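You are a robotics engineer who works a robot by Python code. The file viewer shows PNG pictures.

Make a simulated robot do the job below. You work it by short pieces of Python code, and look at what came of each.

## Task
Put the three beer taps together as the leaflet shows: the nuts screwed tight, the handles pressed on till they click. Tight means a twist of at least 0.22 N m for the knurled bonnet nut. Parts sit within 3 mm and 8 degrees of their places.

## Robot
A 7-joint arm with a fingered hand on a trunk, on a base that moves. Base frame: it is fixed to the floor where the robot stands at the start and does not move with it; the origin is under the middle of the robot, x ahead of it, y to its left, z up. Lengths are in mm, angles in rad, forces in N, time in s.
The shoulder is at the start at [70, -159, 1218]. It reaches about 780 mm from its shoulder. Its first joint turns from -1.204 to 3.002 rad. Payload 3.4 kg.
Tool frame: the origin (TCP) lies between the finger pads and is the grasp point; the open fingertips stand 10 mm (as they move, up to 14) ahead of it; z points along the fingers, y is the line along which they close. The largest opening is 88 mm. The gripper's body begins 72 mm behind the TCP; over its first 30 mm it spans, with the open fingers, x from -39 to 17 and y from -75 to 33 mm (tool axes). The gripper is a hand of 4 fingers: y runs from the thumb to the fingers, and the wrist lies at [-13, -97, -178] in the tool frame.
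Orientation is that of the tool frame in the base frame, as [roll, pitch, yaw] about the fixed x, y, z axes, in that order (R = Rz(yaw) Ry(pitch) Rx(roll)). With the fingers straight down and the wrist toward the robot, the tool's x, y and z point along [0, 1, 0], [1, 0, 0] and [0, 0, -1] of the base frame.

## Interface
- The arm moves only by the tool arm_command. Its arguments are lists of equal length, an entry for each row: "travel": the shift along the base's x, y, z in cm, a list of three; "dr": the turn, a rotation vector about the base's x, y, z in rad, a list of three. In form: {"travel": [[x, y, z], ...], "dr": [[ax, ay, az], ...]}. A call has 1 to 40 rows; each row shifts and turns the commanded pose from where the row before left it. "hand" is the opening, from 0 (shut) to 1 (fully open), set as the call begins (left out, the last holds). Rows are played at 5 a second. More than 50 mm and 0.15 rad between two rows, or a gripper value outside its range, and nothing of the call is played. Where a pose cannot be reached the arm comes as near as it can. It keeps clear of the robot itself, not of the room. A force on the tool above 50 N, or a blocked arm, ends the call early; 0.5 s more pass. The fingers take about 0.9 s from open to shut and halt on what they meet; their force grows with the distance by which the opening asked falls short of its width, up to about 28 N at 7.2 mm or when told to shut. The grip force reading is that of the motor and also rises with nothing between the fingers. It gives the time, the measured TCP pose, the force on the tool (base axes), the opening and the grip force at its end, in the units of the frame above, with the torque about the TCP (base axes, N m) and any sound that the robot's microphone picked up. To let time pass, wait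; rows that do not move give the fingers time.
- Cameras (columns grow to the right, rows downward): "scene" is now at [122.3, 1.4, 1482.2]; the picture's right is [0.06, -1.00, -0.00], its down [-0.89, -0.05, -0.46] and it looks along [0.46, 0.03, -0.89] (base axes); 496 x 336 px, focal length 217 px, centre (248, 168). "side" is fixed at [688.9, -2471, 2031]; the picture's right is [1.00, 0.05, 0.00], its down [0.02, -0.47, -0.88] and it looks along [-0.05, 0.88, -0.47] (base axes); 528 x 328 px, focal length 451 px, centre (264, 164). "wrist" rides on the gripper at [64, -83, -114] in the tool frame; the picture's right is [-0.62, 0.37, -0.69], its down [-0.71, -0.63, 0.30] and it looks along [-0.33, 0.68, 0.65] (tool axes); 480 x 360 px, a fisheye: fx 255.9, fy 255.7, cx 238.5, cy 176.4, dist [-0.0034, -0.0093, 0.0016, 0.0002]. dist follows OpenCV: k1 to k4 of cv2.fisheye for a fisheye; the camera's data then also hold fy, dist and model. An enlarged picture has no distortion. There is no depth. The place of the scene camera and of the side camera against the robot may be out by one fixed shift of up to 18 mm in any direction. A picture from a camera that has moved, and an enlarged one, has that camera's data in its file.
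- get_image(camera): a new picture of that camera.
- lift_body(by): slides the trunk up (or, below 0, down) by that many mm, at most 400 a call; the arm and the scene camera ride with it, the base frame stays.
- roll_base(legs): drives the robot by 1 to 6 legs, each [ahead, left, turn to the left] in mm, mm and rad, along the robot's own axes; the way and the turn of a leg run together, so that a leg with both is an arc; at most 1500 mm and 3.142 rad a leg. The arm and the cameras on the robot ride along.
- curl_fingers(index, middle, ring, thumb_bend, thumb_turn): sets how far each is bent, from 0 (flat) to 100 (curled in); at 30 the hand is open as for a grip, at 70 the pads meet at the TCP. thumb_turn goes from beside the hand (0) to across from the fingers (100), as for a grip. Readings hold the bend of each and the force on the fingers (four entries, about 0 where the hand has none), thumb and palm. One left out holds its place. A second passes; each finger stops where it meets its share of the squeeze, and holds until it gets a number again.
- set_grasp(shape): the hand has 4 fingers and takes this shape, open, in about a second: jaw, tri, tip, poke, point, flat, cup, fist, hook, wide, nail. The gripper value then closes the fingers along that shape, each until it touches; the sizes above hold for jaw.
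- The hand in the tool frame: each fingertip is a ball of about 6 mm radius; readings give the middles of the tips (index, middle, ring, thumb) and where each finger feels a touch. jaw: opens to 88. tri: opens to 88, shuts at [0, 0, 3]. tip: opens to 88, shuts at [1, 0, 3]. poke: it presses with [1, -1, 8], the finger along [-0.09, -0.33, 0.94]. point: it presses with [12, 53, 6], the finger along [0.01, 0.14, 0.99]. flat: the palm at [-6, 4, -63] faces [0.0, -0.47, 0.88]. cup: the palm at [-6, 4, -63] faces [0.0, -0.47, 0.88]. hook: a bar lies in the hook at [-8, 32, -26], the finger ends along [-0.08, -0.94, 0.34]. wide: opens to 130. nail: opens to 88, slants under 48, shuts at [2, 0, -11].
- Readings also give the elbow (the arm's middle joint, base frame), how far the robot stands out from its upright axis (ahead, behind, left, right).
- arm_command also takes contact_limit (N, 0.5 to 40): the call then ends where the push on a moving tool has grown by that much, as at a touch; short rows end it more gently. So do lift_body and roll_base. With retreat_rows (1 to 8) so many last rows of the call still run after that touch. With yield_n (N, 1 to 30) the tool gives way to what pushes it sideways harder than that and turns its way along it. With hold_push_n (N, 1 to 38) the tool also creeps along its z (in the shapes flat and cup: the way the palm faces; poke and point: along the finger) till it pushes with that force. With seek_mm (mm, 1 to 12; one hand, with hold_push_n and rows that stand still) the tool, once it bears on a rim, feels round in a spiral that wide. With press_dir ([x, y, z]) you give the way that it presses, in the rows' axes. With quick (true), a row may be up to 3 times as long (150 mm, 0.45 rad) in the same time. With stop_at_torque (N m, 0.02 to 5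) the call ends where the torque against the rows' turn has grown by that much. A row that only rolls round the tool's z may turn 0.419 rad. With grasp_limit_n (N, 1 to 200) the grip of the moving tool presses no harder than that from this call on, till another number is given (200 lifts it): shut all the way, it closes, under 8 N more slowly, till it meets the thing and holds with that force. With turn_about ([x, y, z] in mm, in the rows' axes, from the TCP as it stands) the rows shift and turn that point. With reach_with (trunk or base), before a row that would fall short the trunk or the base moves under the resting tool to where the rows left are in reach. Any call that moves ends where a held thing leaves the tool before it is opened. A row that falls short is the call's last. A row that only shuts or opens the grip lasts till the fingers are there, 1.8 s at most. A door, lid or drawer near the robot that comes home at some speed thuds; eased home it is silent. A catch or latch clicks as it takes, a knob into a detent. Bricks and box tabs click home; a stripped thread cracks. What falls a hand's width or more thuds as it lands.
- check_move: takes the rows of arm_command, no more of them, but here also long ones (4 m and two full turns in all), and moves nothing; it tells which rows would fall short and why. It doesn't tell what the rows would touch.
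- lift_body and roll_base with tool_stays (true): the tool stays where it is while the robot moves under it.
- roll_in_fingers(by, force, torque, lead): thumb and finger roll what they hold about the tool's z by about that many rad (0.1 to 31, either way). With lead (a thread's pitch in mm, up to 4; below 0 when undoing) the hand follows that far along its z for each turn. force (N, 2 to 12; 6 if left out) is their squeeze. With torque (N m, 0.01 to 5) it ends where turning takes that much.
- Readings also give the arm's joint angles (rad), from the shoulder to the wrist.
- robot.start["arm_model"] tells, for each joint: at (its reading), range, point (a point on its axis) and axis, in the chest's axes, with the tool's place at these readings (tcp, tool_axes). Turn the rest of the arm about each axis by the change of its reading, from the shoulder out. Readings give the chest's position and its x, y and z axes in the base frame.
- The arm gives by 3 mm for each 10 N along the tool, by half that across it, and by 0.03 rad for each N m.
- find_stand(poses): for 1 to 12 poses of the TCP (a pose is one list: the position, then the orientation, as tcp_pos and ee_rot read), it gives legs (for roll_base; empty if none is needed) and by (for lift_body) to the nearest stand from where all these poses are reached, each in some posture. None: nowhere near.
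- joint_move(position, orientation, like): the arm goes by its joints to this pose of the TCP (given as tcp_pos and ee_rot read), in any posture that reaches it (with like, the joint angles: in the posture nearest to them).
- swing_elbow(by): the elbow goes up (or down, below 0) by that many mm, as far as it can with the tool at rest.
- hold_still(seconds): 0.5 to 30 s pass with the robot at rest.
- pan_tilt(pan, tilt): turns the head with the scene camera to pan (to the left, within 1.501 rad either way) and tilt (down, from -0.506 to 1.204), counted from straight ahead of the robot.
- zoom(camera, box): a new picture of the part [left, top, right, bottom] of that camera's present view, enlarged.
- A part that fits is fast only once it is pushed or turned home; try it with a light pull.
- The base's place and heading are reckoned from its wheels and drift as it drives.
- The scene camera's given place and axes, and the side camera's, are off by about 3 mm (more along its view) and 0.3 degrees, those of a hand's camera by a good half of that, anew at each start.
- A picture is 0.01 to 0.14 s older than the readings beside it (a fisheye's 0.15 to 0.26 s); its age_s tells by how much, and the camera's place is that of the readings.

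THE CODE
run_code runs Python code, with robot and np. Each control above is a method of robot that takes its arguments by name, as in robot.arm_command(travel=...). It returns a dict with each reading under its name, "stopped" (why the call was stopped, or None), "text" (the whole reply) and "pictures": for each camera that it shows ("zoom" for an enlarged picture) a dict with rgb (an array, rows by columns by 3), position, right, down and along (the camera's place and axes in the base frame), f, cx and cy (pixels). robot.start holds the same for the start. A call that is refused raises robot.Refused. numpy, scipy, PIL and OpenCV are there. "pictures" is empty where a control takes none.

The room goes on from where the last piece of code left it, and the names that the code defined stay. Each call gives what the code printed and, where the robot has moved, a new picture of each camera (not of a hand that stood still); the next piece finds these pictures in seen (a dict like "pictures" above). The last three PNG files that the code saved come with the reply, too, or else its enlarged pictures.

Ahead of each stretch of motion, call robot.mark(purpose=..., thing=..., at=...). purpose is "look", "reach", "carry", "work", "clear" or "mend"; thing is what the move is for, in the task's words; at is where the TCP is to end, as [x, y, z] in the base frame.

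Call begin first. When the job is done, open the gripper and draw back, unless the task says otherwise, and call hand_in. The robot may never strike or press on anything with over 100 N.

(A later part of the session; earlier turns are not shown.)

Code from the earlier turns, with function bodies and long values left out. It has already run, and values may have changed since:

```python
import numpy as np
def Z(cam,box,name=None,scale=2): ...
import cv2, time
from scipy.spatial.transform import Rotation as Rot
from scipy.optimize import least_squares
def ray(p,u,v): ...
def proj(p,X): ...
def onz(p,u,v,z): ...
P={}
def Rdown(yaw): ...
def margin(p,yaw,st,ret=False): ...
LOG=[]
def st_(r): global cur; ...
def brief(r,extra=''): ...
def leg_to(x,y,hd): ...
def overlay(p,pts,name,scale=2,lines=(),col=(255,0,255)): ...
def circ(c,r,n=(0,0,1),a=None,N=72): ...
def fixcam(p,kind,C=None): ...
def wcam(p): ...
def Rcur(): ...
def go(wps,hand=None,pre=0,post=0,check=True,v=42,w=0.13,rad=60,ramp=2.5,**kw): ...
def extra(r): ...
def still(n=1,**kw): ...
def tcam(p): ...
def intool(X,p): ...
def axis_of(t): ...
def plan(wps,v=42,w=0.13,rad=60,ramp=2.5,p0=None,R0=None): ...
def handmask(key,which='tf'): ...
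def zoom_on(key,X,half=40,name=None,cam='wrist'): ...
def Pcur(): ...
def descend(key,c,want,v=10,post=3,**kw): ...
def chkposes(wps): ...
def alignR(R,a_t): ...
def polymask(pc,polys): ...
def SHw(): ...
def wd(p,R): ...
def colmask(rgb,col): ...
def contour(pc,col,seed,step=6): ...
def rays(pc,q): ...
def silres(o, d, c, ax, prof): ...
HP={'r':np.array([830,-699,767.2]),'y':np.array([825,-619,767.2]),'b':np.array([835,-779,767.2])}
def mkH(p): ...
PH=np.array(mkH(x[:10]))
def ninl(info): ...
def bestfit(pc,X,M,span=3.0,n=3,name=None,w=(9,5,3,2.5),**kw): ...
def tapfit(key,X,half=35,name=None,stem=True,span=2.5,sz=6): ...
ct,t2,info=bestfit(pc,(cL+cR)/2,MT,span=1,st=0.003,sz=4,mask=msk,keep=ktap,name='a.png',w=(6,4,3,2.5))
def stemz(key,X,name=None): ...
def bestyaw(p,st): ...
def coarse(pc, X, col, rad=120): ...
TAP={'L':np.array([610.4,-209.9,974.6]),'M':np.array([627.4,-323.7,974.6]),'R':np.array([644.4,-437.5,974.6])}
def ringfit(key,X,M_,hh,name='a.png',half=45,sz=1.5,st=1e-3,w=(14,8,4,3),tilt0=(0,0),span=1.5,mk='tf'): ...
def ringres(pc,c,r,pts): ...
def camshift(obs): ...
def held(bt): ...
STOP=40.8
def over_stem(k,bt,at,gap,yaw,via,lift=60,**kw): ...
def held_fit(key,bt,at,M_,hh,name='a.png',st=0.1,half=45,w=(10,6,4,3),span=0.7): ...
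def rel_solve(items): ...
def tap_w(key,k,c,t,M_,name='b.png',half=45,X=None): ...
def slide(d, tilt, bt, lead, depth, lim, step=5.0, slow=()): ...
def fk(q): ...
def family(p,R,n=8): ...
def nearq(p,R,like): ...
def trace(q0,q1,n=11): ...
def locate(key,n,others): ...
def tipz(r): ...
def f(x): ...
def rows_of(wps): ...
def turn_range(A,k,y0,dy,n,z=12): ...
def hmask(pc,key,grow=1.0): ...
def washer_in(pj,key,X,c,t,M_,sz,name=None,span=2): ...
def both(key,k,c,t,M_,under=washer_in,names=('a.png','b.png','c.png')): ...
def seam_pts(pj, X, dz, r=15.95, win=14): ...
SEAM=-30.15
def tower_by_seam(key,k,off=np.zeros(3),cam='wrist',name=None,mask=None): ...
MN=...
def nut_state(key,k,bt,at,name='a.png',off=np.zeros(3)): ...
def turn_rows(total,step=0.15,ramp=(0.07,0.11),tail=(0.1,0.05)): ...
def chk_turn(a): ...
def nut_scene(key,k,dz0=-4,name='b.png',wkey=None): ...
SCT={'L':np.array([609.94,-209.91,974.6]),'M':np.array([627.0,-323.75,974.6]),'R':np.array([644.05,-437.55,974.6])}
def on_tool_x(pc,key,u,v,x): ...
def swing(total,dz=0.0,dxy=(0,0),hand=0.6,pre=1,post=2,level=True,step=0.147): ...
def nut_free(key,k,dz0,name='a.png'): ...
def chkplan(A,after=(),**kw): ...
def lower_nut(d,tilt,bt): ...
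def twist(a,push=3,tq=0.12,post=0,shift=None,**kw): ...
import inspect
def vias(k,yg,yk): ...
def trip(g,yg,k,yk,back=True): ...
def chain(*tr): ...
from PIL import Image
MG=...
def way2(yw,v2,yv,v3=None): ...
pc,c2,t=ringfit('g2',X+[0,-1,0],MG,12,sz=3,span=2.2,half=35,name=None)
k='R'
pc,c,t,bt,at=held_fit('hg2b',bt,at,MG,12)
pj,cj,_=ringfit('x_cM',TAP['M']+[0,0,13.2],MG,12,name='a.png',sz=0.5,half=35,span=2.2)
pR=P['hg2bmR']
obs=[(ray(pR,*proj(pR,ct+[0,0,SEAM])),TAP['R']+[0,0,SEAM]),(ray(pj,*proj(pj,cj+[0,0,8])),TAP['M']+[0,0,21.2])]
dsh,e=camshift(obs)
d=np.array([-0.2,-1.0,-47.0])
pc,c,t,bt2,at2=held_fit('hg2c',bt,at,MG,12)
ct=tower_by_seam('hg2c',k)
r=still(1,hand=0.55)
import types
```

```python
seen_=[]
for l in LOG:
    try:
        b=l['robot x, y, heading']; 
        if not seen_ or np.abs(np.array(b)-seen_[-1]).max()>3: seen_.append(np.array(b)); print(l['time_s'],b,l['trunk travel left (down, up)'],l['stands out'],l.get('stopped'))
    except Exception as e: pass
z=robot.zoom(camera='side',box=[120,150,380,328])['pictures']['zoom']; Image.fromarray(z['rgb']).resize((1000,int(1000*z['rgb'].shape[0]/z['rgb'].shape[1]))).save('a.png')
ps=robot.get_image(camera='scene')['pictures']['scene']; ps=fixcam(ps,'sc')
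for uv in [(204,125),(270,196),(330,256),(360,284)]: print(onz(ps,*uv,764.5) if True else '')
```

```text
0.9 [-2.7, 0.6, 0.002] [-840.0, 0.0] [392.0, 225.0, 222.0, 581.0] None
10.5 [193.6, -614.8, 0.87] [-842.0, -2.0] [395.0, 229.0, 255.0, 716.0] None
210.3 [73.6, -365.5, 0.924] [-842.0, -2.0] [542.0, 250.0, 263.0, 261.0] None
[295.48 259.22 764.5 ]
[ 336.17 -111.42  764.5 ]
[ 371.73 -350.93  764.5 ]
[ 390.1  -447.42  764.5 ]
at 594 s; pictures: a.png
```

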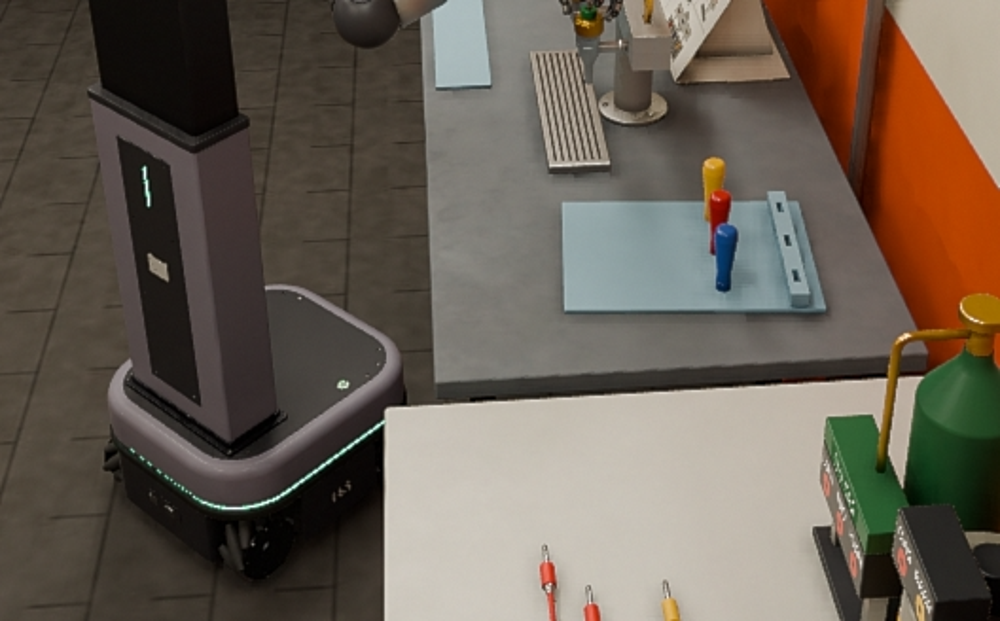

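```python
HND={k_:HP[k_]+[-1,-1,0.3] for k_ in HP}
yaws=np.arange(0.4,2.5,0.2)
for s in (0.35,0.5,0.65,0.8,1.0):
    st=(73.6+120*s,-365.5-249.3*s,0.924-0.054*s,-45)
    print('stand',np.round(st,2))
    for nm,pts in [(k_,[HND[k_]+[0,0,82],HND[k_]+[0,0,190]]) for k_ in 'rby']+[(k_,[TAP[k_]+[0,0,108],TAP[k_]+[0,0,150]]) for k_ in 'LMR']:
        print('  ',nm,' '.join('%5.2f'%min(margin(p_,y,st) for p_ in pts) for y in yaws))
print('     ',' '.join('%5.1f'%y for y in yaws))
```

```text
stand [ 115.6  -452.76    0.91  -45.  ]
   r  0.50  0.61  0.67  0.70  0.70  0.37 -0.02  0.21  0.30 -0.01 -1.00
   b  0.15  0.29  0.36  0.38  0.27  0.02  0.05 -1.00 -1.00 -1.00 -1.00
   y  0.47  0.53  0.74  0.84  0.90  0.71  0.37 -0.05  0.18  0.47  0.30
   L  0.06  0.21  0.38  0.39  0.40  0.40  0.42  0.45  0.55  0.56  0.58
   M  0.17  0.18  0.16  0.15  0.14  0.15  0.19 -0.04 -0.34 -0.08  0.38
   R -0.17 -0.23 -0.38 -0.12  0.00  0.14  0.28  0.30  0.33  0.32  0.06
stand [ 133.6  -490.15    0.9   -45.  ]
   r  0.57  0.68  0.81  0.89  0.87  0.63  0.22  0.07  0.28  0.47  0.26
   b  0.50  0.60  0.65  0.67  0.58  0.20  0.11  0.30  0.14 -1.00 -1.00
   y  0.39  0.50  0.62  0.76  0.87  0.85  0.61  0.20  0.08  0.31  0.56
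   L -0.01  0.13  0.29  0.43  0.44  0.46  0.50  0.52  0.55  0.62  0.63
   M  0.16  0.25  0.24  0.23  0.25  0.27  0.32  0.35  0.37  0.39 -0.42
   R -0.01 -0.04 -0.07 -0.09 -0.28 -0.01  0.21  0.26  0.28  0.31  0.22
stand [ 151.6  -527.55    0.89  -45.  ]
   r  0.50  0.61  0.73  0.87  0.94  0.79  0.48  0.05  0.17  0.39  0.60
   b  0.68  0.79  0.86  0.88  0.81  0.46  0.05  0.19  0.40  0.38  0.11
   y -0.09  0.42  0.53  0.66  0.80  0.87  0.73  0.46  0.02  0.15  0.42
   L -0.03  0.11  0.20  0.37  0.43  0.48  0.50  0.55  0.63  0.67  0.70
   M  0.07  0.22  0.30  0.29  0.30  0.33  0.38  0.41  0.41  0.41  0.43
   R  0.09  0.06  0.04  0.02 -0.01  0.01 -0.18  0.18  0.25  0.28  0.32
stand [ 169.6  -564.94    0.88  -45.  ]
   r  0.36  0.53  0.65  0.78  0.84  0.85  0.71  0.30 -0.01  0.24  0.53
   b  0.60  0.72  0.80  0.92  0.91  0.72  0.30  0.03  0.27  0.52  0.53
   y  0.34  0.05  0.45  0.58  0.71  0.77  0.78  0.64  0.26  0.01  0.27
   L -0.10  0.04  0.18  0.28  0.35  0.41  0.50  0.60  0.64  0.68  0.78
   M -0.01  0.13  0.29  0.37  0.37  0.37  0.40  0.47  0.47  0.46  0.47
   R  0.07  0.16  0.16  0.16  0.18  0.18  0.20  0.23 -0.30 -0.36  0.29
stand [ 193.6  -614.8     0.87  -45.  ]
   r  0.25  0.29  0.54  0.67  0.70  0.70  0.71  0.63  0.18  0.06  0.33
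   b  0.44  0.59  0.70  0.79  0.78  0.80  0.67  0.20  0.05  0.31  0.55
   y  0.44  0.39  0.35  0.47  0.60  0.68  0.67  0.69  0.54  0.14  0.09
   L -1.00 -0.10  0.03  0.13  0.21  0.29  0.37  0.46  0.55  0.62  0.70
   M -0.08  0.05  0.19  0.36  0.44  0.46  0.47  0.50  0.58  0.56  0.56
   R -0.02  0.13  0.26  0.27  0.25  0.25  0.28  0.30  0.28  0.28  0.30
        0.4   0.6   0.8   1.0   1.2   1.4   1.6   1.8   2.0   2.2   2.4
at 594 s; pictures: none, as the robot has not moved
```

```python
p=Pcur()
r=go([(p+[0,0,70],Rot.from_matrix(Rdown(1.4)))],rad=30); print(r['joint angles'],r['elbow'])
assert r['tcp_pos'][2]>1060
robot.mark(purpose='reach',thing='red handle',at=(HND['r']+[0,0,82]).tolist())
leg=leg_to(181.6,-590,0.875); print(leg)
r=st_(robot.roll_base(legs=[leg])); brief(r); extra(r); print(r['robot x, y, heading'],r['elbow'])
```

```text
rows 5 t=594.9 tcp [ 643.  -442.3 1067.9] rot [-3.139, -0.002, 1.404] F [-0.2 -0.8 -0.4] T [ 0.   -0.01  0.01] open 48.6 ff 0.1 stopped: None
   >> joints allow a turn about the tool's z of: [1.222, -0.698]
[2.131, 2.114, 1.51, 2.187, 0.977, 1.761, -2.176] [382.6, -638.7, 1102.9]
[-108.71620455020162, -224.43023121475838, -0.049000000000000044]
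 t=597.1 tcp [ 748.3 -694.9 1066.2] rot [-3.14, -0.004, 1.353] F [0.2 1.2 0.3] T [-0.02 -0.01 -0.01] open 48.6 ff 0.0 stopped: None
[184.2, -585.4, 0.88] [478.5, -876.8, 1105.6]
at 597 s; pictures: scene, wrist, side
```

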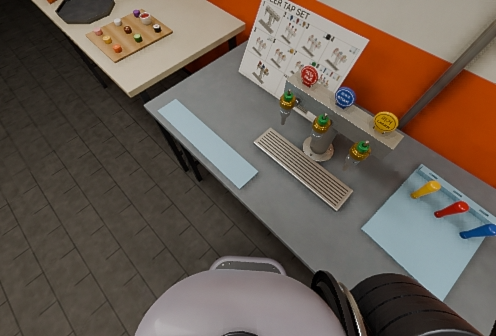

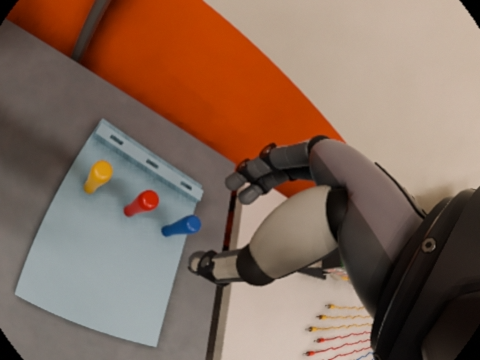

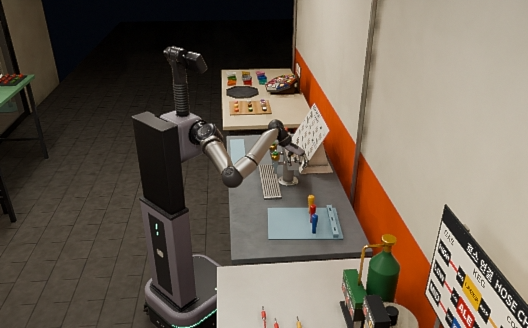

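```python
print(SCT,TAP)
def green_c(pc):
    a=pc['rgb'].astype(float); m=((a[...,1]>1.35*a[...,0])&(a[...,1]>1.15*a[...,2])&(a[...,1]>35)).astype(np.uint8)
    n,lab,stt,cen=cv2.connectedComponentsWithStats(m); i=1+stt[1:,4].argmax(); return cen[i]
NS={}
for j in 'LMR':
    ps=zoom_on('s3'+j,SCT[j]+[0,0,18],30,cam='scene'); u,v=green_c(ps); X0_=onz(ps,u,v,SCT[j][2]+13.2+6)-[0,0,6]
    ps=zoom_on('s3'+j,X0_+[0,0,0],22,cam='scene')
    cs,ts,i1=bestfit(ps,X0_-[0,0,23],MN,span=1.5,st=0.004,sz=0.02,name={'L':'a.png','M':None,'R':'b.png'}[j])
    NS[j]=cs+[0,0,9.8]; print(j,X0_-[0,0,13.2]-SCT[j],NS[j]-SCT[j],i1)
```

```text
{'L': array([ 609.94, -209.91,  974.6 ]), 'M': array([ 627.  , -323.75,  974.6 ]), 'R': array([ 644.05, -437.55,  974.6 ])} {'L': array([ 610.4, -209.9,  974.6]), 'M': array([ 627.4, -323.7,  974.6]), 'R': array([ 644.4, -437.5,  974.6])}
L [  14.69 -113.21    0.  ] [  16.95 -113.52    0.  ] inl 106/256 rms 0.45 scale 1.0000
M [-2.36  0.68  0.  ] [-0.05  0.32  0.  ] inl 98/256 rms 0.43 scale 1.0000
R [-2.5   1.33  0.  ] [-0.04  0.26  0.  ] inl 112/260 rms 0.43 scale 1.0000
at 597 s; pictures: a.png, b.png
```

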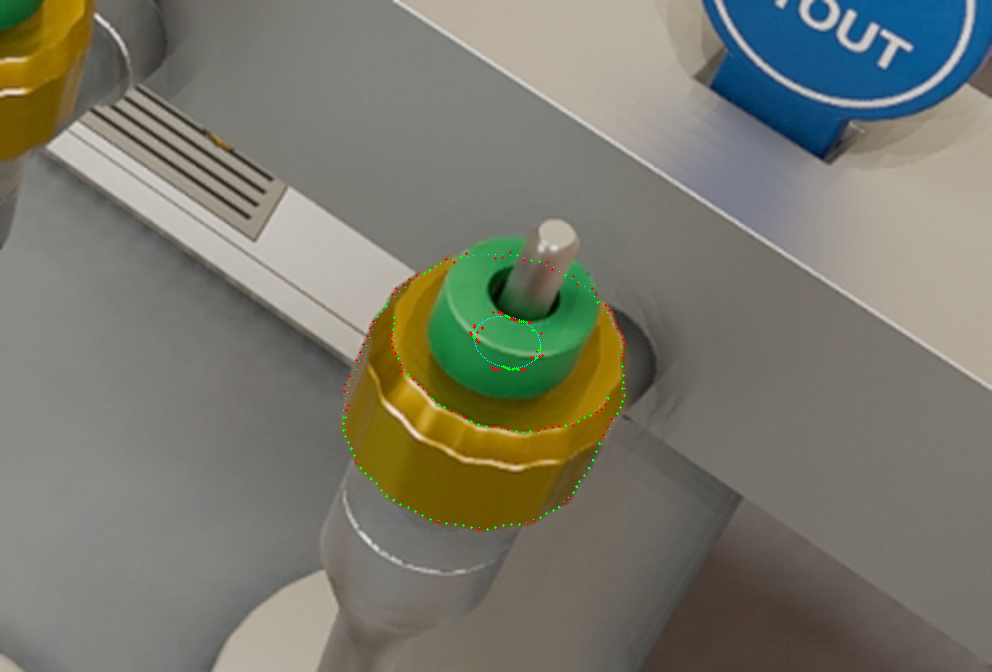

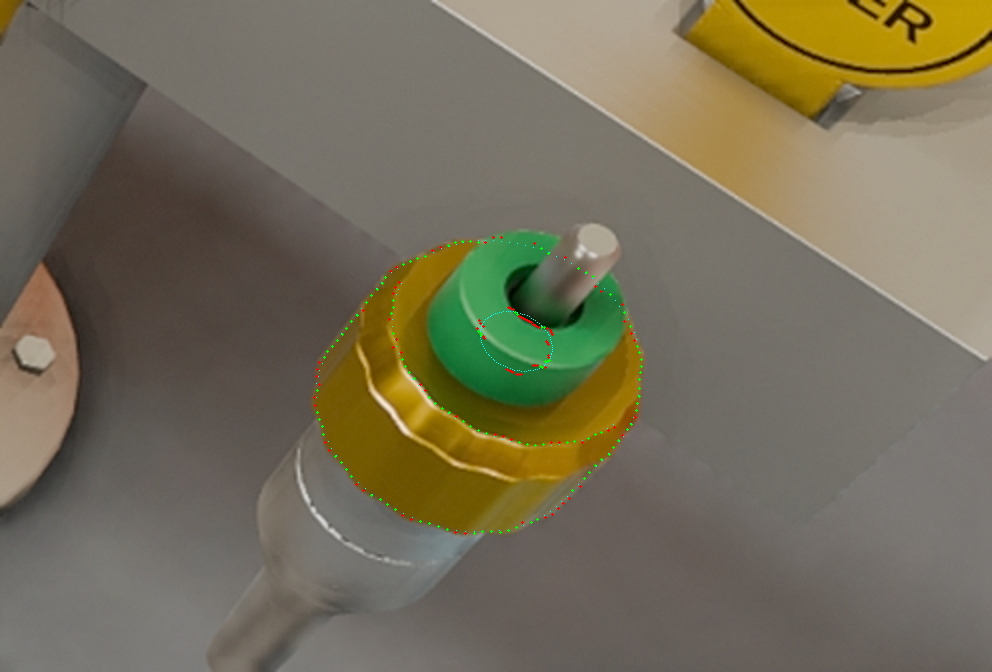

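```python
def hfit(obs,c0,t0=(0,0),sz=0.3,st=1e-3,prof=None,fs=0.15):
    prof=PH if prof is None else prof
    def f(x): return np.concatenate([silres(o,d,x[:3],axis_of(x[3:5]),prof)/fs for o,d in obs]+[[(x[2]-c0[2])/sz],(x[3:5]-np.array(t0))/st])
    x=np.r_[c0,t0]
    for s_ in (10,2,1): s=least_squares(f,x,loss='cauchy',f_scale=s_,x_scale=[1,1,1,.01,.01]); x=s.x
    r=s.fun[:-3]*fs; return x[:3],x[3:5],'inl %d/%d rms %.2f'%((np.abs(r)<0.3).sum(),len(r),np.sqrt((r[np.abs(r)<0.3]**2).mean()))
def hlines(c,t,prof=None):
    prof=PH if prof is None else prof; R=Rot.from_rotvec([t[0],t[1],0])
    return [c+R.apply(circ(np.array([0,0,z_]),r_,N=60)) for r_,z_ in prof]
for col in 'ryb':
    pw=zoom_on('w'+col,HND[col]+[0,0,48],35); q=contour(pw,col,HND[col]+[0,0,50]); ow=rays(pw,q)
    c1,t1,i1=hfit([ow],HND[col])
    s='%s wrist %s %s'%(col,c1,i1)
    if col!='b':
        ps=zoom_on('s'+col,HND[col]+[0,0,48],28,cam='scene'); q2=contour(ps,col,HND[col]+[0,0,50]); c2,t2,i2=hfit([rays(ps,q2)],HND[col]); s+=' scene %s %s'%(c2,i2)
    print(s,'prior',HND[col])
    if col=='r': overlay(pw,{},'a.png',lines=hlines(c1,t1)); overlay(ps,{},'b.png',lines=hlines(c2,t2))
    HND[col]=np.r_[c1[:2],767.5]
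```

```text
r wrist [ 832.85 -705.73  767.65] inl 176/182 rms 0.10 scene [ 827.52 -701.12  771.11] inl 153/154 rms 0.10 prior [ 831.1  -703.69  767.5 ]
y wrist [ 826.35 -626.04  771.53] inl 162/164 rms 0.11 scene [ 818.15 -620.68  776.24] inl 126/134 rms 0.13 prior [ 825.76 -623.78  767.5 ]
b wrist [ 840.51 -788.13  760.15] inl 196/201 rms 0.13 prior [ 836.26 -783.85  767.5 ]
at 597 s; pictures: a.png, b.png
```

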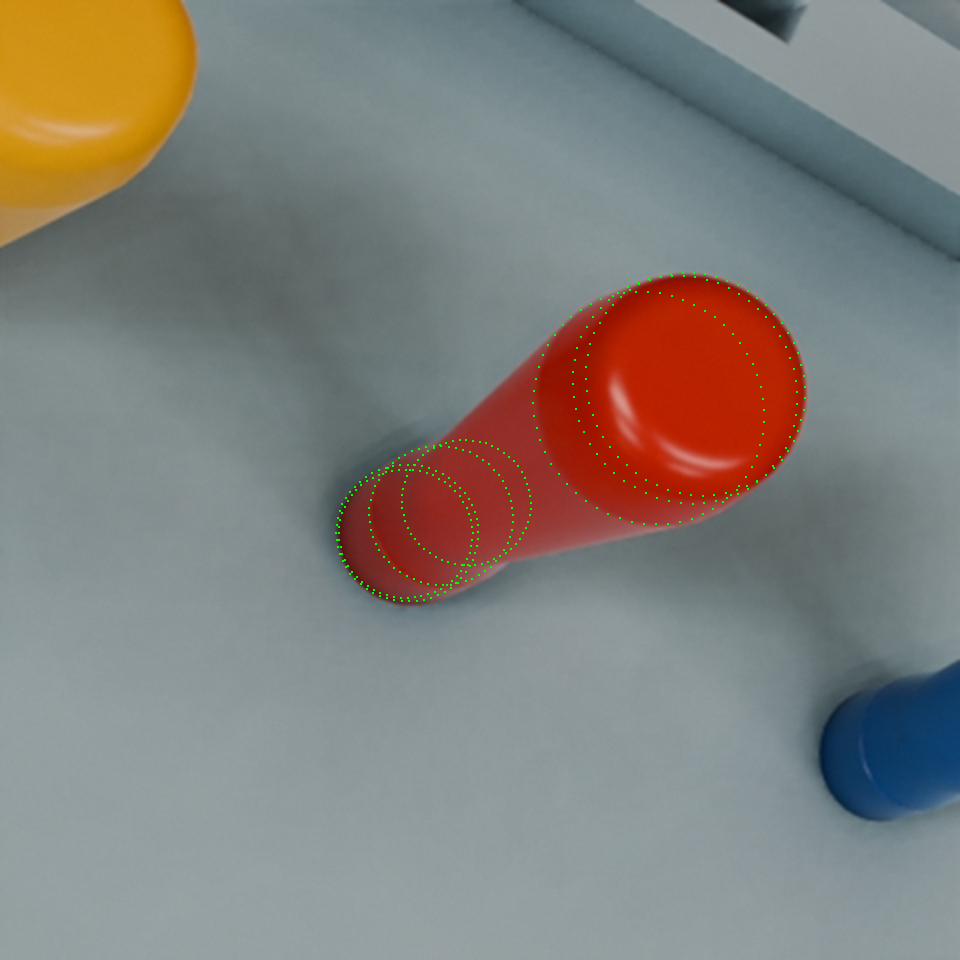

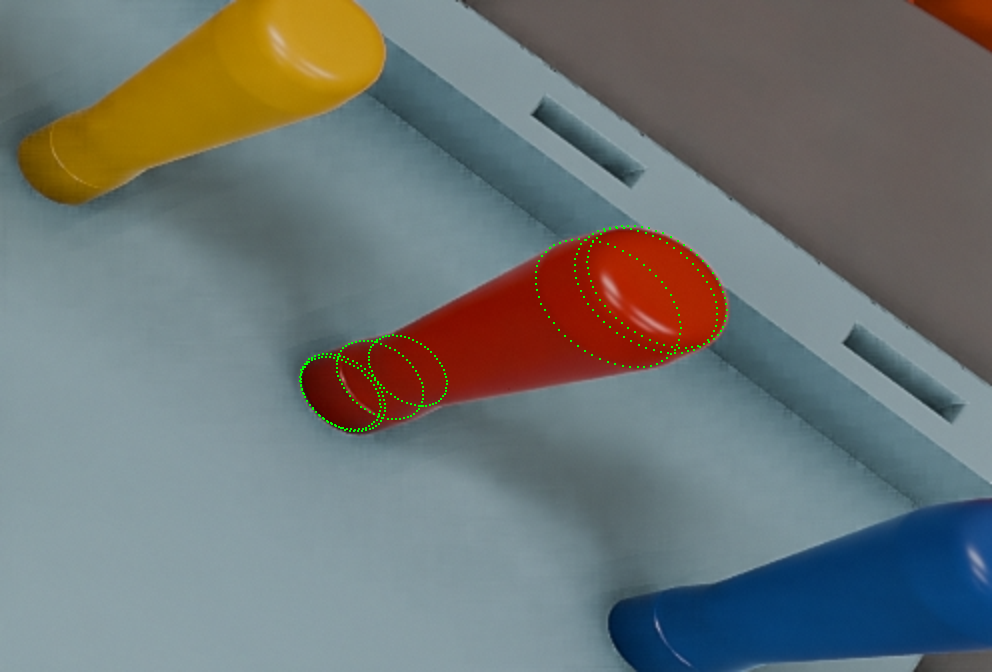

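```python
def hfit(obs,c0,t0=(0,0),sz=0.3,st=1e-3,prof=None,fs=0.15,sb=0.1,bias0=None):
    prof=PH if prof is None else prof; n=len(obs); bias0=np.zeros(n) if bias0 is None else np.array(bias0,float)
    def raw(x): return np.concatenate([silres(o,d,x[:3],axis_of(x[3:5]),prof)-x[5+i] for i,(o,d) in enumerate(obs)])
    x=np.r_[c0,t0,bias0]
    for s_ in (10,2,1):
        def f(x):
            r=raw(x)/fs; r=np.sign(r)*s_*np.sqrt(np.log1p((r/s_)**2))*0.3
            return np.concatenate([r,[(x[2]-c0[2])/sz],(x[3:5]-np.array(t0))/st,(x[5:]-bias0)/sb])
        x=least_squares(f,x,x_scale=[1,1,1,.01,.01]+[0.1]*n).x
    r=raw(x); return x[:3],x[3:5],'inl %d/%d rms %.2f bias %s'%((np.abs(r)<0.3).sum(),len(r),np.sqrt((r[np.abs(r)<0.3]**2).mean()),x[5:].round(2))
for col in 'ryb':
    pw=wcam(P['w'+col]); q=contour(pw,col,HND[col]+[0,0,50]); c1,t1,i1=hfit([rays(pw,q)],HND[col],sb=0.3); print(col,c1,i1); HND[col]=np.r_[c1[:2],767.5]
def htrip(col,yp,k,yk):
    X=HND[col]; T=TAP[k]
    V={'L':[((668,-545,1135),yp+0.2),((628,-330,1145),yk-0.1)],'M':[((672,-545,1135),(yp+yk)/2)],'R':[((700,-570,1130),(yp+yk)/2)]}[k]
    return [(X+[0,0,125],yp),(X+[0,0,82],yp),(X+[0,0,215],yp)]+V+[(T+[0,0,150],yk),(T+[0,0,100],yk),(T+[0,0,160],yk)]
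for yp in (1.0,1.2,1.35):
    for yk in (1.6,1.9): print(yp,yk,chkposes(htrip('r',yp,'L',yk))[:120])
```

```text
r [ 832.81 -705.84  767.5 ] inl 167/182 rms 0.10 bias [-0.02]
y [ 827.66 -626.34  767.48] inl 148/164 rms 0.12 bias [0.08]
b [ 837.61 -785.08  767.48] inl 189/201 rms 0.13 bias [-0.27]
1.0 1.6 would fall short: row 4, 5, 6, 7, 8 (row 4: joint 3, 6 at its end (1 is at the shoulder); short by 43.0 mm and 0.035 rad
1.0 1.9 would fall short: row 4, 5, 6, 7, 8 (row 4: joint 3, 6 at its end (1 is at the shoulder); short by 43.0 mm and 0.035 rad
1.2 1.6 would fall short: row 4, 5, 6, 7, 8 (row 4: joint 3, 6 at its end (1 is at the shoulder); short by 8.0 mm and 0.0 rad; a
1.2 1.9 would fall short: row 4, 5, 6 (row 4: joint 3, 6 at its end (1 is at the shoulder); short by 8.0 mm and 0.0 rad; another
1.35 1.6 every row is in reach
1.35 1.9 every row is in reach
at 597 s; pictures: scene, wrist, side
```

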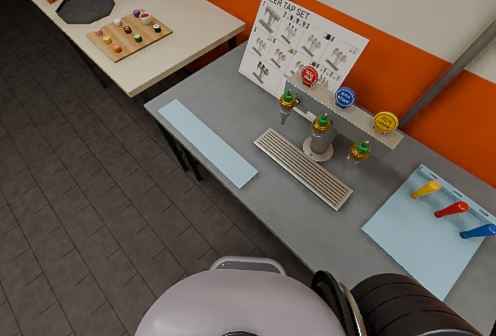

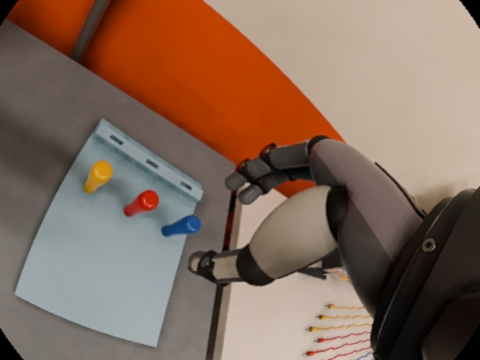

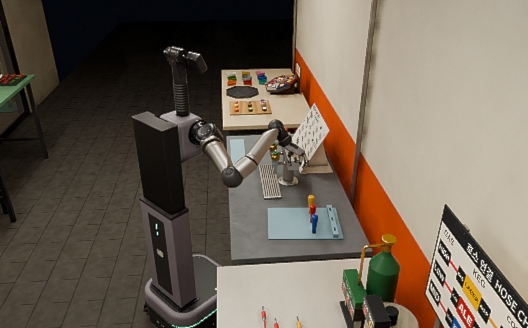

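```python
def hvia(k,yp,yk):
    return {'L':[((770,-570,1150),yp+0.15),((655,-330,1155),yk-0.1)],'M':[((770,-580,1150),yp+0.1),((670,-400,1155),yk-0.05)],'R':[((760,-570,1145),(yp+yk)/2)]}[k]
def htrip(col,yp,k,yk,back=False):
    X=HND[col]; T=TAP[k]; V=hvia(k,yp,yk)
    return [(X+[0,0,125],yp),(X+[0,0,82],yp),(X+[0,0,215],yp)]+V+[(T+[0,0,155],yk),(T+[0,0,100],yk),(T+[0,0,165],yk)]+(V[::-1] if back else [])
for yp in (1.1,1.25,1.4):
    for yk in (1.5,1.8):
        print(yp,yk,chkposes(htrip('r',yp,'L',yk,True)+htrip('b',yp,'M',yk))[:110])
        print('    ',chkposes(htrip('b',yp,'M',yk,True)+htrip('y',yp,'R',yk))[:110])
```

```text
1.1 1.5 every row is in reach
     every row is in reach
1.1 1.8 every row is in reach
     every row is in reach
1.25 1.5 every row is in reach
     every row is in reach
1.25 1.8 every row is in reach
     every row is in reach
1.4 1.5 every row is in reach
     every row is in reach
1.4 1.8 every row is in reach
     every row is in reach
at 597 s; pictures: scene, wrist, side
```

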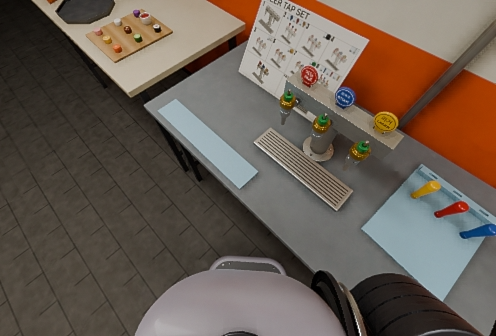

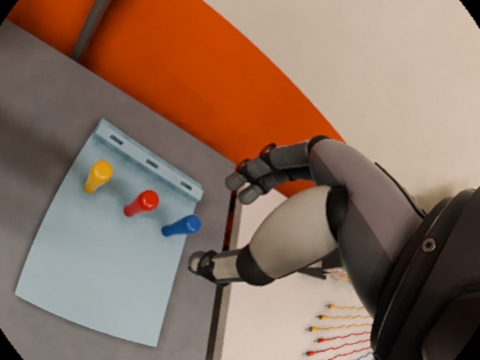

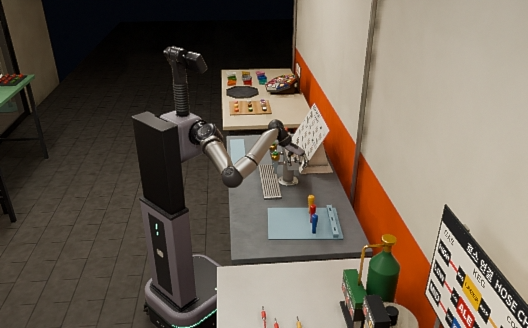

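```python
X=HND['r']; yp=1.25
r=go([(X+[-8,0,190],yp),(X+[0,0,122],yp)],rad=50,post=3,hand=0.6); print(r['joint angles'],r['elbow'])
pw=zoom_on('hr0',X+[0,0,55],75,name='a.png'); q=contour(pw,'r',X+[0,0,45]); 
m=handmask('hr0','tf'); print(m.shape,pw['rgb'].shape); q=q[~m[q[:,1].astype(int),q[:,0].astype(int)]]
c,t,i1=hfit([rays(pw,q)],X,sz=1.5,sb=0.1); print(c,t,i1,'tool',intool(c,P['hr0']))
overlay(pw,{},'a.png',lines=hlines(c,t)+[])
```

```text
rows 11 t=599.4 tcp [ 832.3 -705.   890.2] rot [3.138, 0.004, 1.25] F [-0.6  0.1 -0.2] T [ 0.04 -0.01 -0.03] open 53.0 ff 0.1 stopped: None
   >> mean force: [0.23, 0.39, -0.07]
   >> joints allow a turn about the tool's z of: [2.269, -0.698]
[2.042, 1.983, 0.953, 1.792, 0.731, 1.176, -1.897] [509.1, -862.4, 1113.2]
(480, 480) (480, 480, 3)
[ 832.66 -704.18  767.61] [-0. -0.] inl 170/172 rms 0.10 bias [0.] tool [  1.65  -0.05 124.05]
at 599 s; pictures: scene, wrist, side, a.png
```

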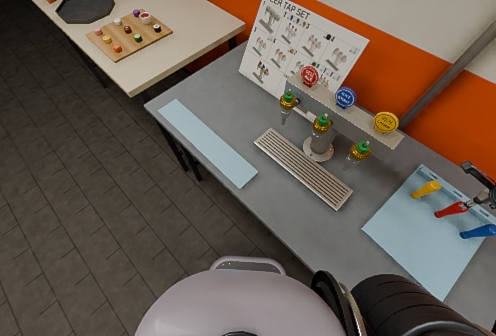

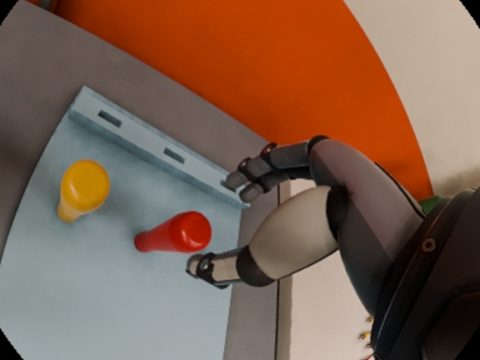

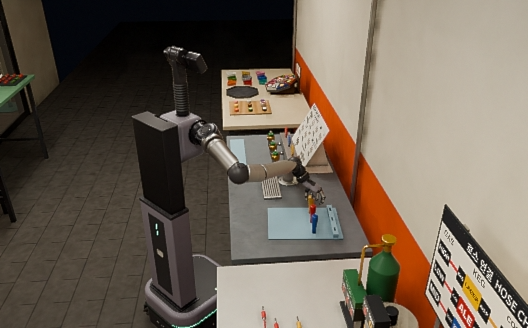

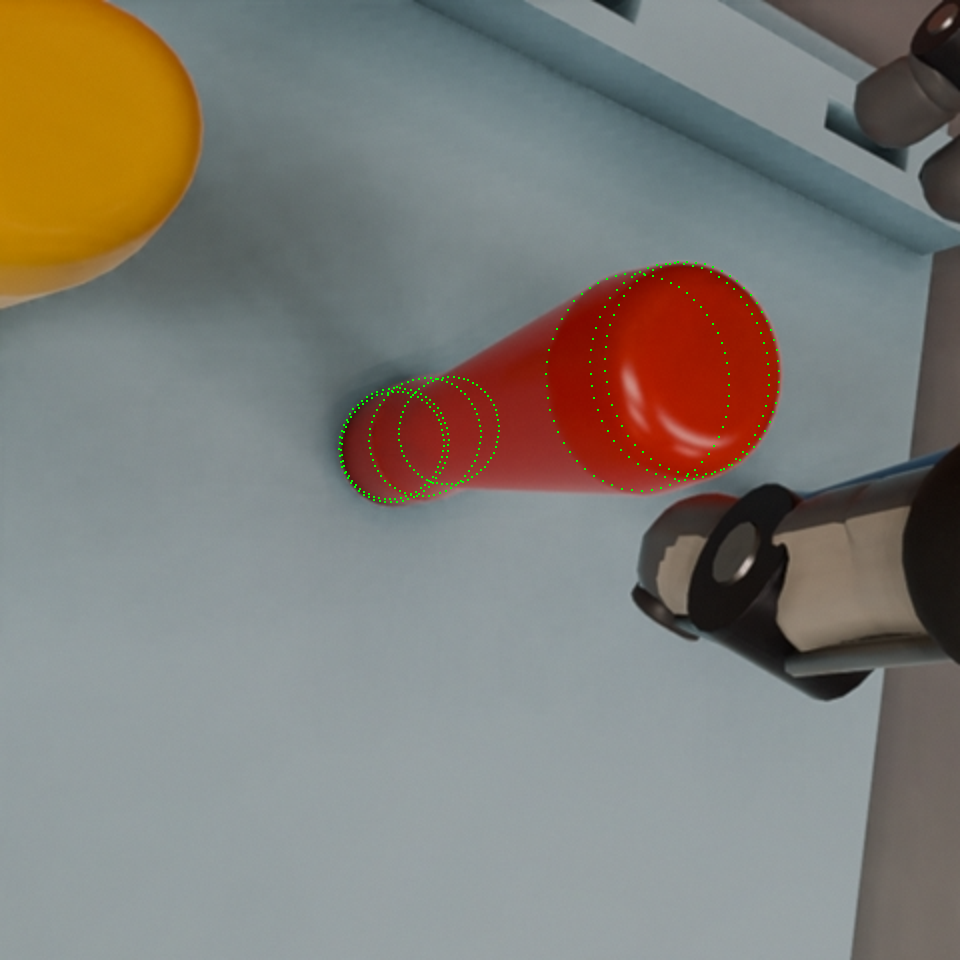

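```python
r=descend('hr0',c+[0,0,79],(2.3,0.6,3.0),post=2,v=14)
def hview(key,col,c0,t0=(0,0),name='a.png',half=85,mk='tf',sz=1.5,st=1e-3,sb=0.1,bias0=None,extra_mask=None):
    a=axis_of(np.array(t0,float)); pw=zoom_on(key,c0+a*55,half); q=contour(pw,col,c0+a*40)
    m=handmask(key,mk)|hmask(pw,key)
    if extra_mask is not None: m=m|extra_mask(pw)
    q=q[~m[q[:,1].astype(int),q[:,0].astype(int)]]
    c,t,i1=hfit([rays(pw,q)],c0,t0,sz=sz,st=st,sb=sb,bias0=bias0); t_,R_=tcam(P[key]); bt=intool(c,P[key]); at=R_.T@axis_of(t)
    print(key,c,t.round(4).tolist(),i1,'tool',bt,'grip pt',intool(c+axis_of(t)*79,P[key]))
    if name:
        im=cv2.resize(pw['rgb'],None,fx=2,fy=2,interpolation=cv2.INTER_CUBIC); rr=silres(*rays(pw,q),c,axis_of(t),PH)
        for (u,v),e in zip(q,rr): cv2.circle(im,(int(2*u+.5),int(2*v+.5)),1,(0,255,0) if abs(e)<0.3 else (255,0,255),-1)
        Image.fromarray(im).save(name)
    return pw,q,c,t,bt,at
pw,q,c,t,bt,at=hview('hr1','r',c)
```

```text
[ -0.57  -1.3  -42.05] t=601.1 tcp [ 829.9 -705.6  848.9] rot [3.138, 0.002, 1.25] F [-0.4  0.1 -0.8] T [ 0.   -0.01  0.01] open 53.0 ff 0.1 stopped: None
hr1 [ 832.44 -703.94  765.95] [-0.0002, 0.0001] inl 179/187 rms 0.11 bias [-0.02] tool [ 2.73  0.43 82.25] grip pt [2.27 0.83 3.26]
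at 601 s; pictures: scene, wrist, side, a.png
```

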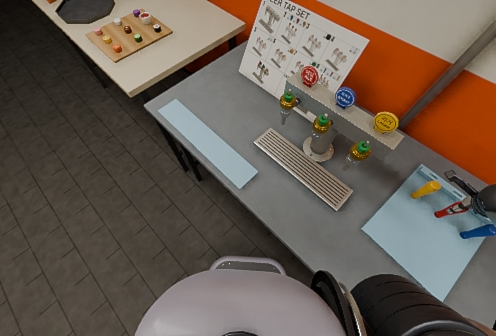

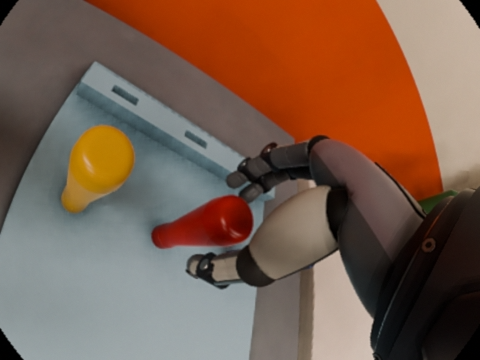

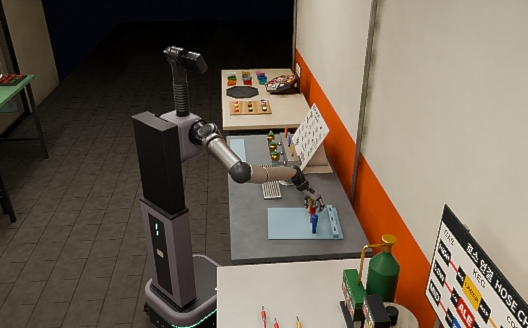

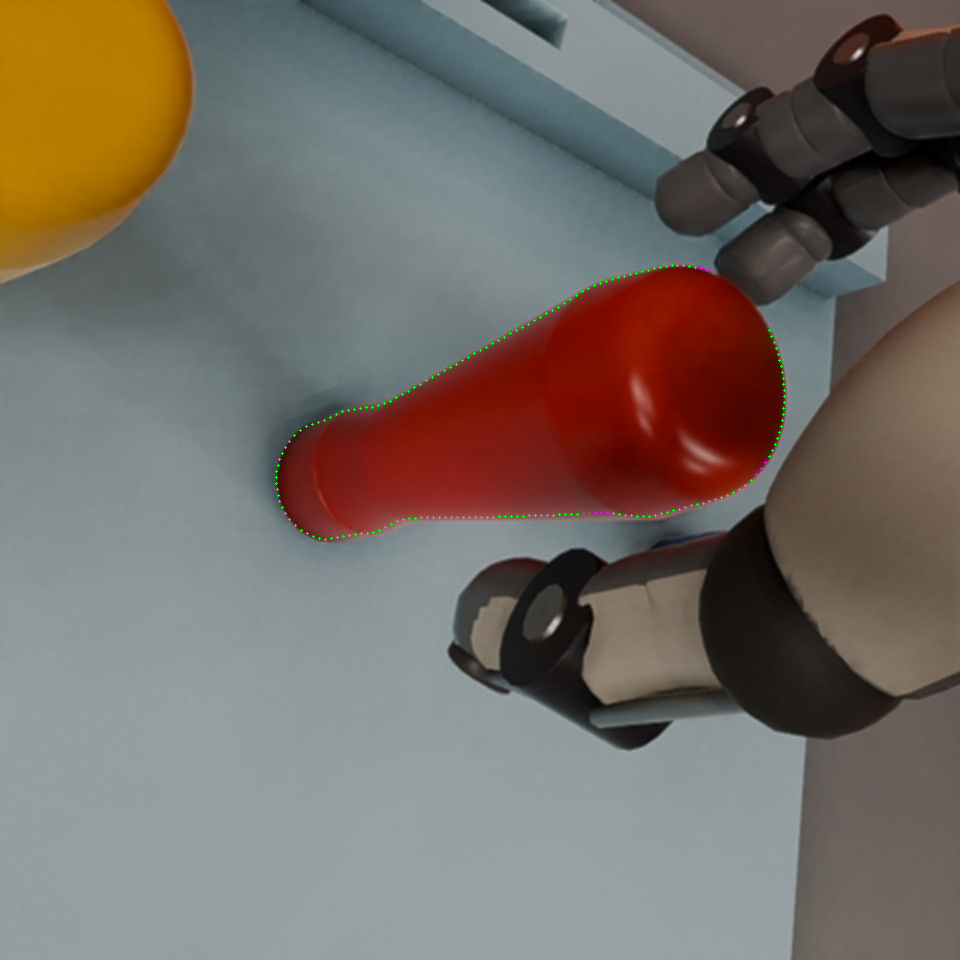

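```python
cfree=c.copy(); btfree=bt.copy()
r=still(1,hand=0,grasp_limit_n=7); print(r['finger forces'],r['fingertips'])
pw,q,c,t,bt,at=hview('hr2','r',cfree,mk='t',sz=0.3,st=0.1)
```

```text
t=603.1 tcp [ 829.9 -705.6  848.7] rot [3.138, 0.002, 1.25] F [ 0.2 -0.8  0.1] T [ 0.01 -0.02 -0.01] open 24.4 ff 6.3 stopped: None
   >> mean force: [-0.1, 0.18, 0.15]
   >> touch: [[4.7, 13.3, 3.7], [-5.3, 13.0, 3.4], -, [-0.1, -15.9, 2.4]]
   >> joints allow a turn about the tool's z of: [2.094, -0.698]
[4.0, 3.4, 0.1, 0.0, 6.9, 0.1] [[7.6, 16.0, 2.6], [-7.7, 17.2, 2.0], [-21.3, -6.4, -51.0], [0.0, -20.7, 1.9]]
hr2 [ 831.99 -705.18  765.98] [0.0098, 0.0092] inl 134/164 rms 0.12 bias [0.03] tool [ 1.38  0.43 82.11] grip pt [0.4  1.74 3.13]
at 603 s; pictures: scene, wrist, side, a.png
```

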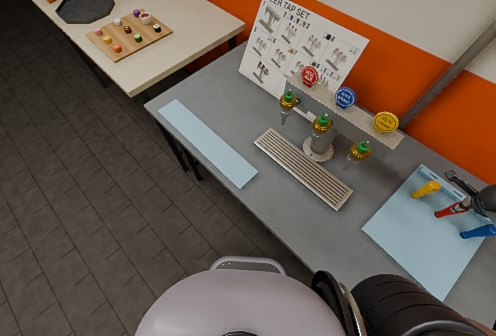

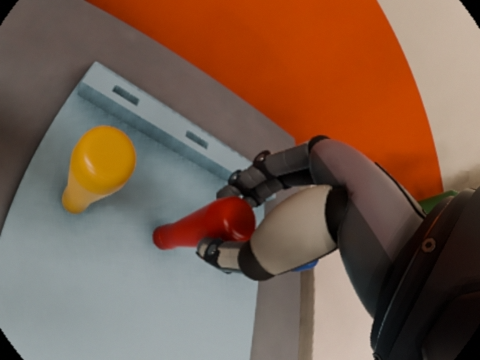

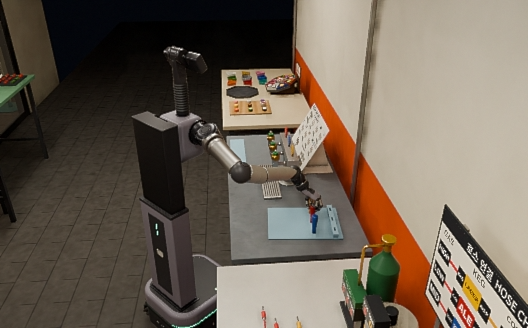

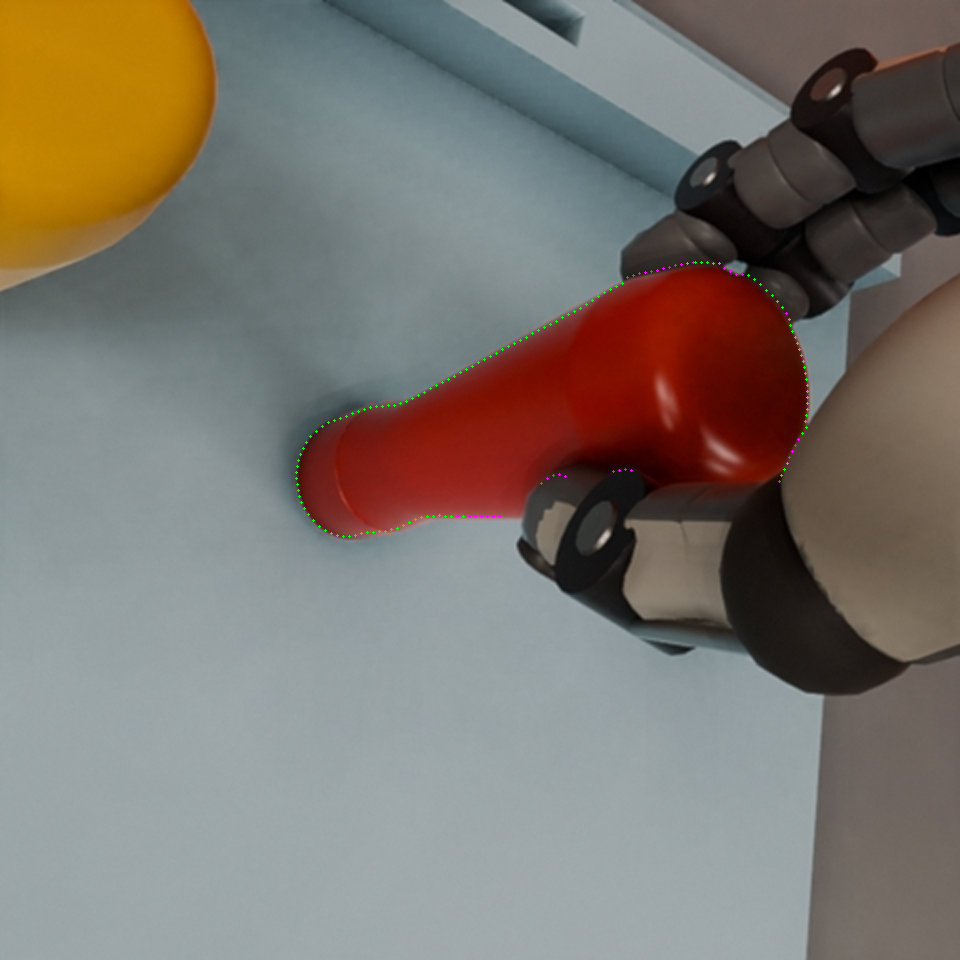

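```python
k='L'; yk=1.8; p=Pcur()
atg=np.array([0,0,-1.])*0.4+at*0.6; atg/=np.linalg.norm(atg)
Rg=alignR(Rot.from_matrix(Rdown(yk)),atg); h=TAP[k]+[0,0,STOP+12]-Rg.apply(bt)
A=[(p+[0,0,135],Rcur())]+hvia(k,yp,yk)+[(h+[0,0,35],Rg),(h,Rg)]
print(chkplan(A,rad=60,ramp=4),chkposes(A+[(h-[0,0,35],Rg)]))
tr,dr=plan(A,rad=60,ramp=4); print((p+np.cumsum(np.array(tr)*10,axis=0)-[0,0,82]).round(0))
```

```text
ok 23 rows every row is in reach
[[ 830. -706.  776.]
 [ 830. -706.  794.]
 [ 830. -706.  822.]
 [ 830. -705.  859.]
 [ 826. -696.  900.]
 [ 818. -677.  936.]
 [ 806. -652.  967.]
 [ 795. -627.  998.]
 [ 784. -601. 1029.]
 [ 770. -571. 1054.]
 [ 753. -535. 1067.]
 [ 735. -498. 1070.]
 [ 717. -460. 1070.]
 [ 699. -423. 1071.]
 [ 681. -385. 1072.]
 [ 664. -347. 1072.]
 [ 647. -309. 1071.]
 [ 632. -270. 1068.]
 [ 619. -237. 1063.]
 [ 611. -216. 1053.]
 [ 609. -211. 1039.]
 [ 609. -211. 1030.]
 [ 609. -211. 1028.]]
at 603 s; pictures: scene, wrist, side
```

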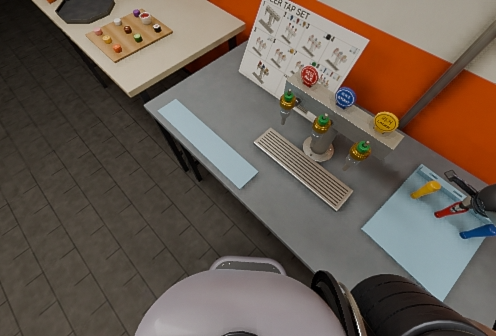

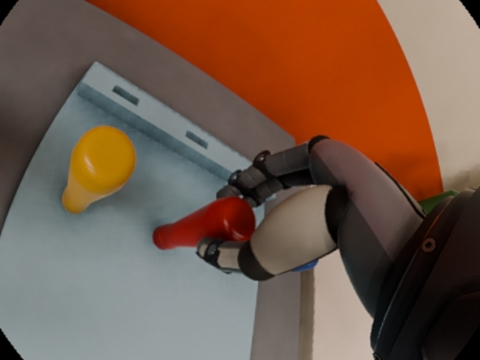

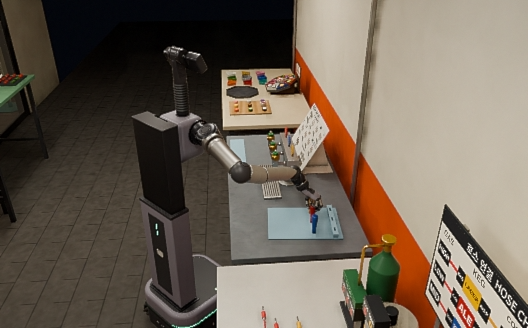

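```python
r=still(1,hand=0,grasp_limit_n=22); print(r['finger forces'],r['fingertips'])
pw,q,c,t,bt,at=hview('hr3','r',c,t0=t,mk='t',sz=0.3,st=0.1)
assert np.linalg.norm(t)<0.06 and min(r['finger forces'][0],r['finger forces'][1])>3
p=Pcur(); atg=np.array([0,0,-1.])*0.3+at*0.7; atg/=np.linalg.norm(atg)
Rg=alignR(Rot.from_matrix(Rdown(yk)),atg); h=TAP[k]+[0,0,STOP+12]-Rg.apply(bt)
A=[(p+[0,0,135],Rcur())]+hvia(k,yp,yk)+[(h+[0,0,35],Rg),(h,Rg)]
robot.mark(purpose='carry',thing='red handle for the left tap',at=(TAP[k]+[0,0,108]).tolist())
r=go(A,rad=60,ramp=4,post=3); print(r['joint angles'],r['elbow'],r['finger forces'])
pz=zoom_on('hr4z',TAP[k]+[0,0,45],50,name='b.png')
Z('side',[262,108,292,138],'c.png');
```

```text
t=603.9 tcp [ 829.9 -705.5  848.7] rot [3.138, 0.002, 1.25] F [ 0.  -0.2  0. ] T [-0.01 -0.02 -0.02] open 19.4 ff 21.8 stopped: None
   >> mean force: [0.23, 0.4, -0.02]
   >> touch: [[7.0, 12.2, 2.6], [-6.4, 12.7, 2.9], -, [0.1, -15.3, 2.1]]
   >> joints allow a turn about the tool's z of: [2.094, -0.698]
[9.5, 10.3, 0.0, 0.0, 21.1, 0.1] [[8.3, 14.2, 3.0], [-8.1, 15.3, 2.8], [-20.9, -3.3, -54.3], [0.3, -18.7, 2.0]]
hr3 [ 831.87 -705.62  766.  ] [0.0078, 0.0148] inl 125/155 rms 0.11 bias [0.02] tool [ 0.82  0.46 82.09] grip pt [0.13 2.15 3.11]
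rows 26 t=610.0 tcp [ 610.7 -211.6 1110. ] rot [3.132, 0.003, 1.794] F [ 0.5  1.2 -0.5] T [0.   0.02 0.02] open 19.7 ff 21.9 stopped: None
   >> mean force: [-0.06, 0.22, -0.49]
   >> touch: [[6.3, 13.3, 2.8], [-6.8, 13.6, 2.4], -, [-2.2, -14.8, 2.0]]
   >> joints allow a turn about the tool's z of: [1.396, -1.222]
[1.99, 0.527, 1.389, 1.593, 1.276, 1.67, -1.494] [587.7, -527.8, 1271.6] [10.7, 12.4, 0.0, 0.1, 20.8, 0.0]
at 610 s; pictures: scene, wrist, side, a.png, b.png, c.png
```

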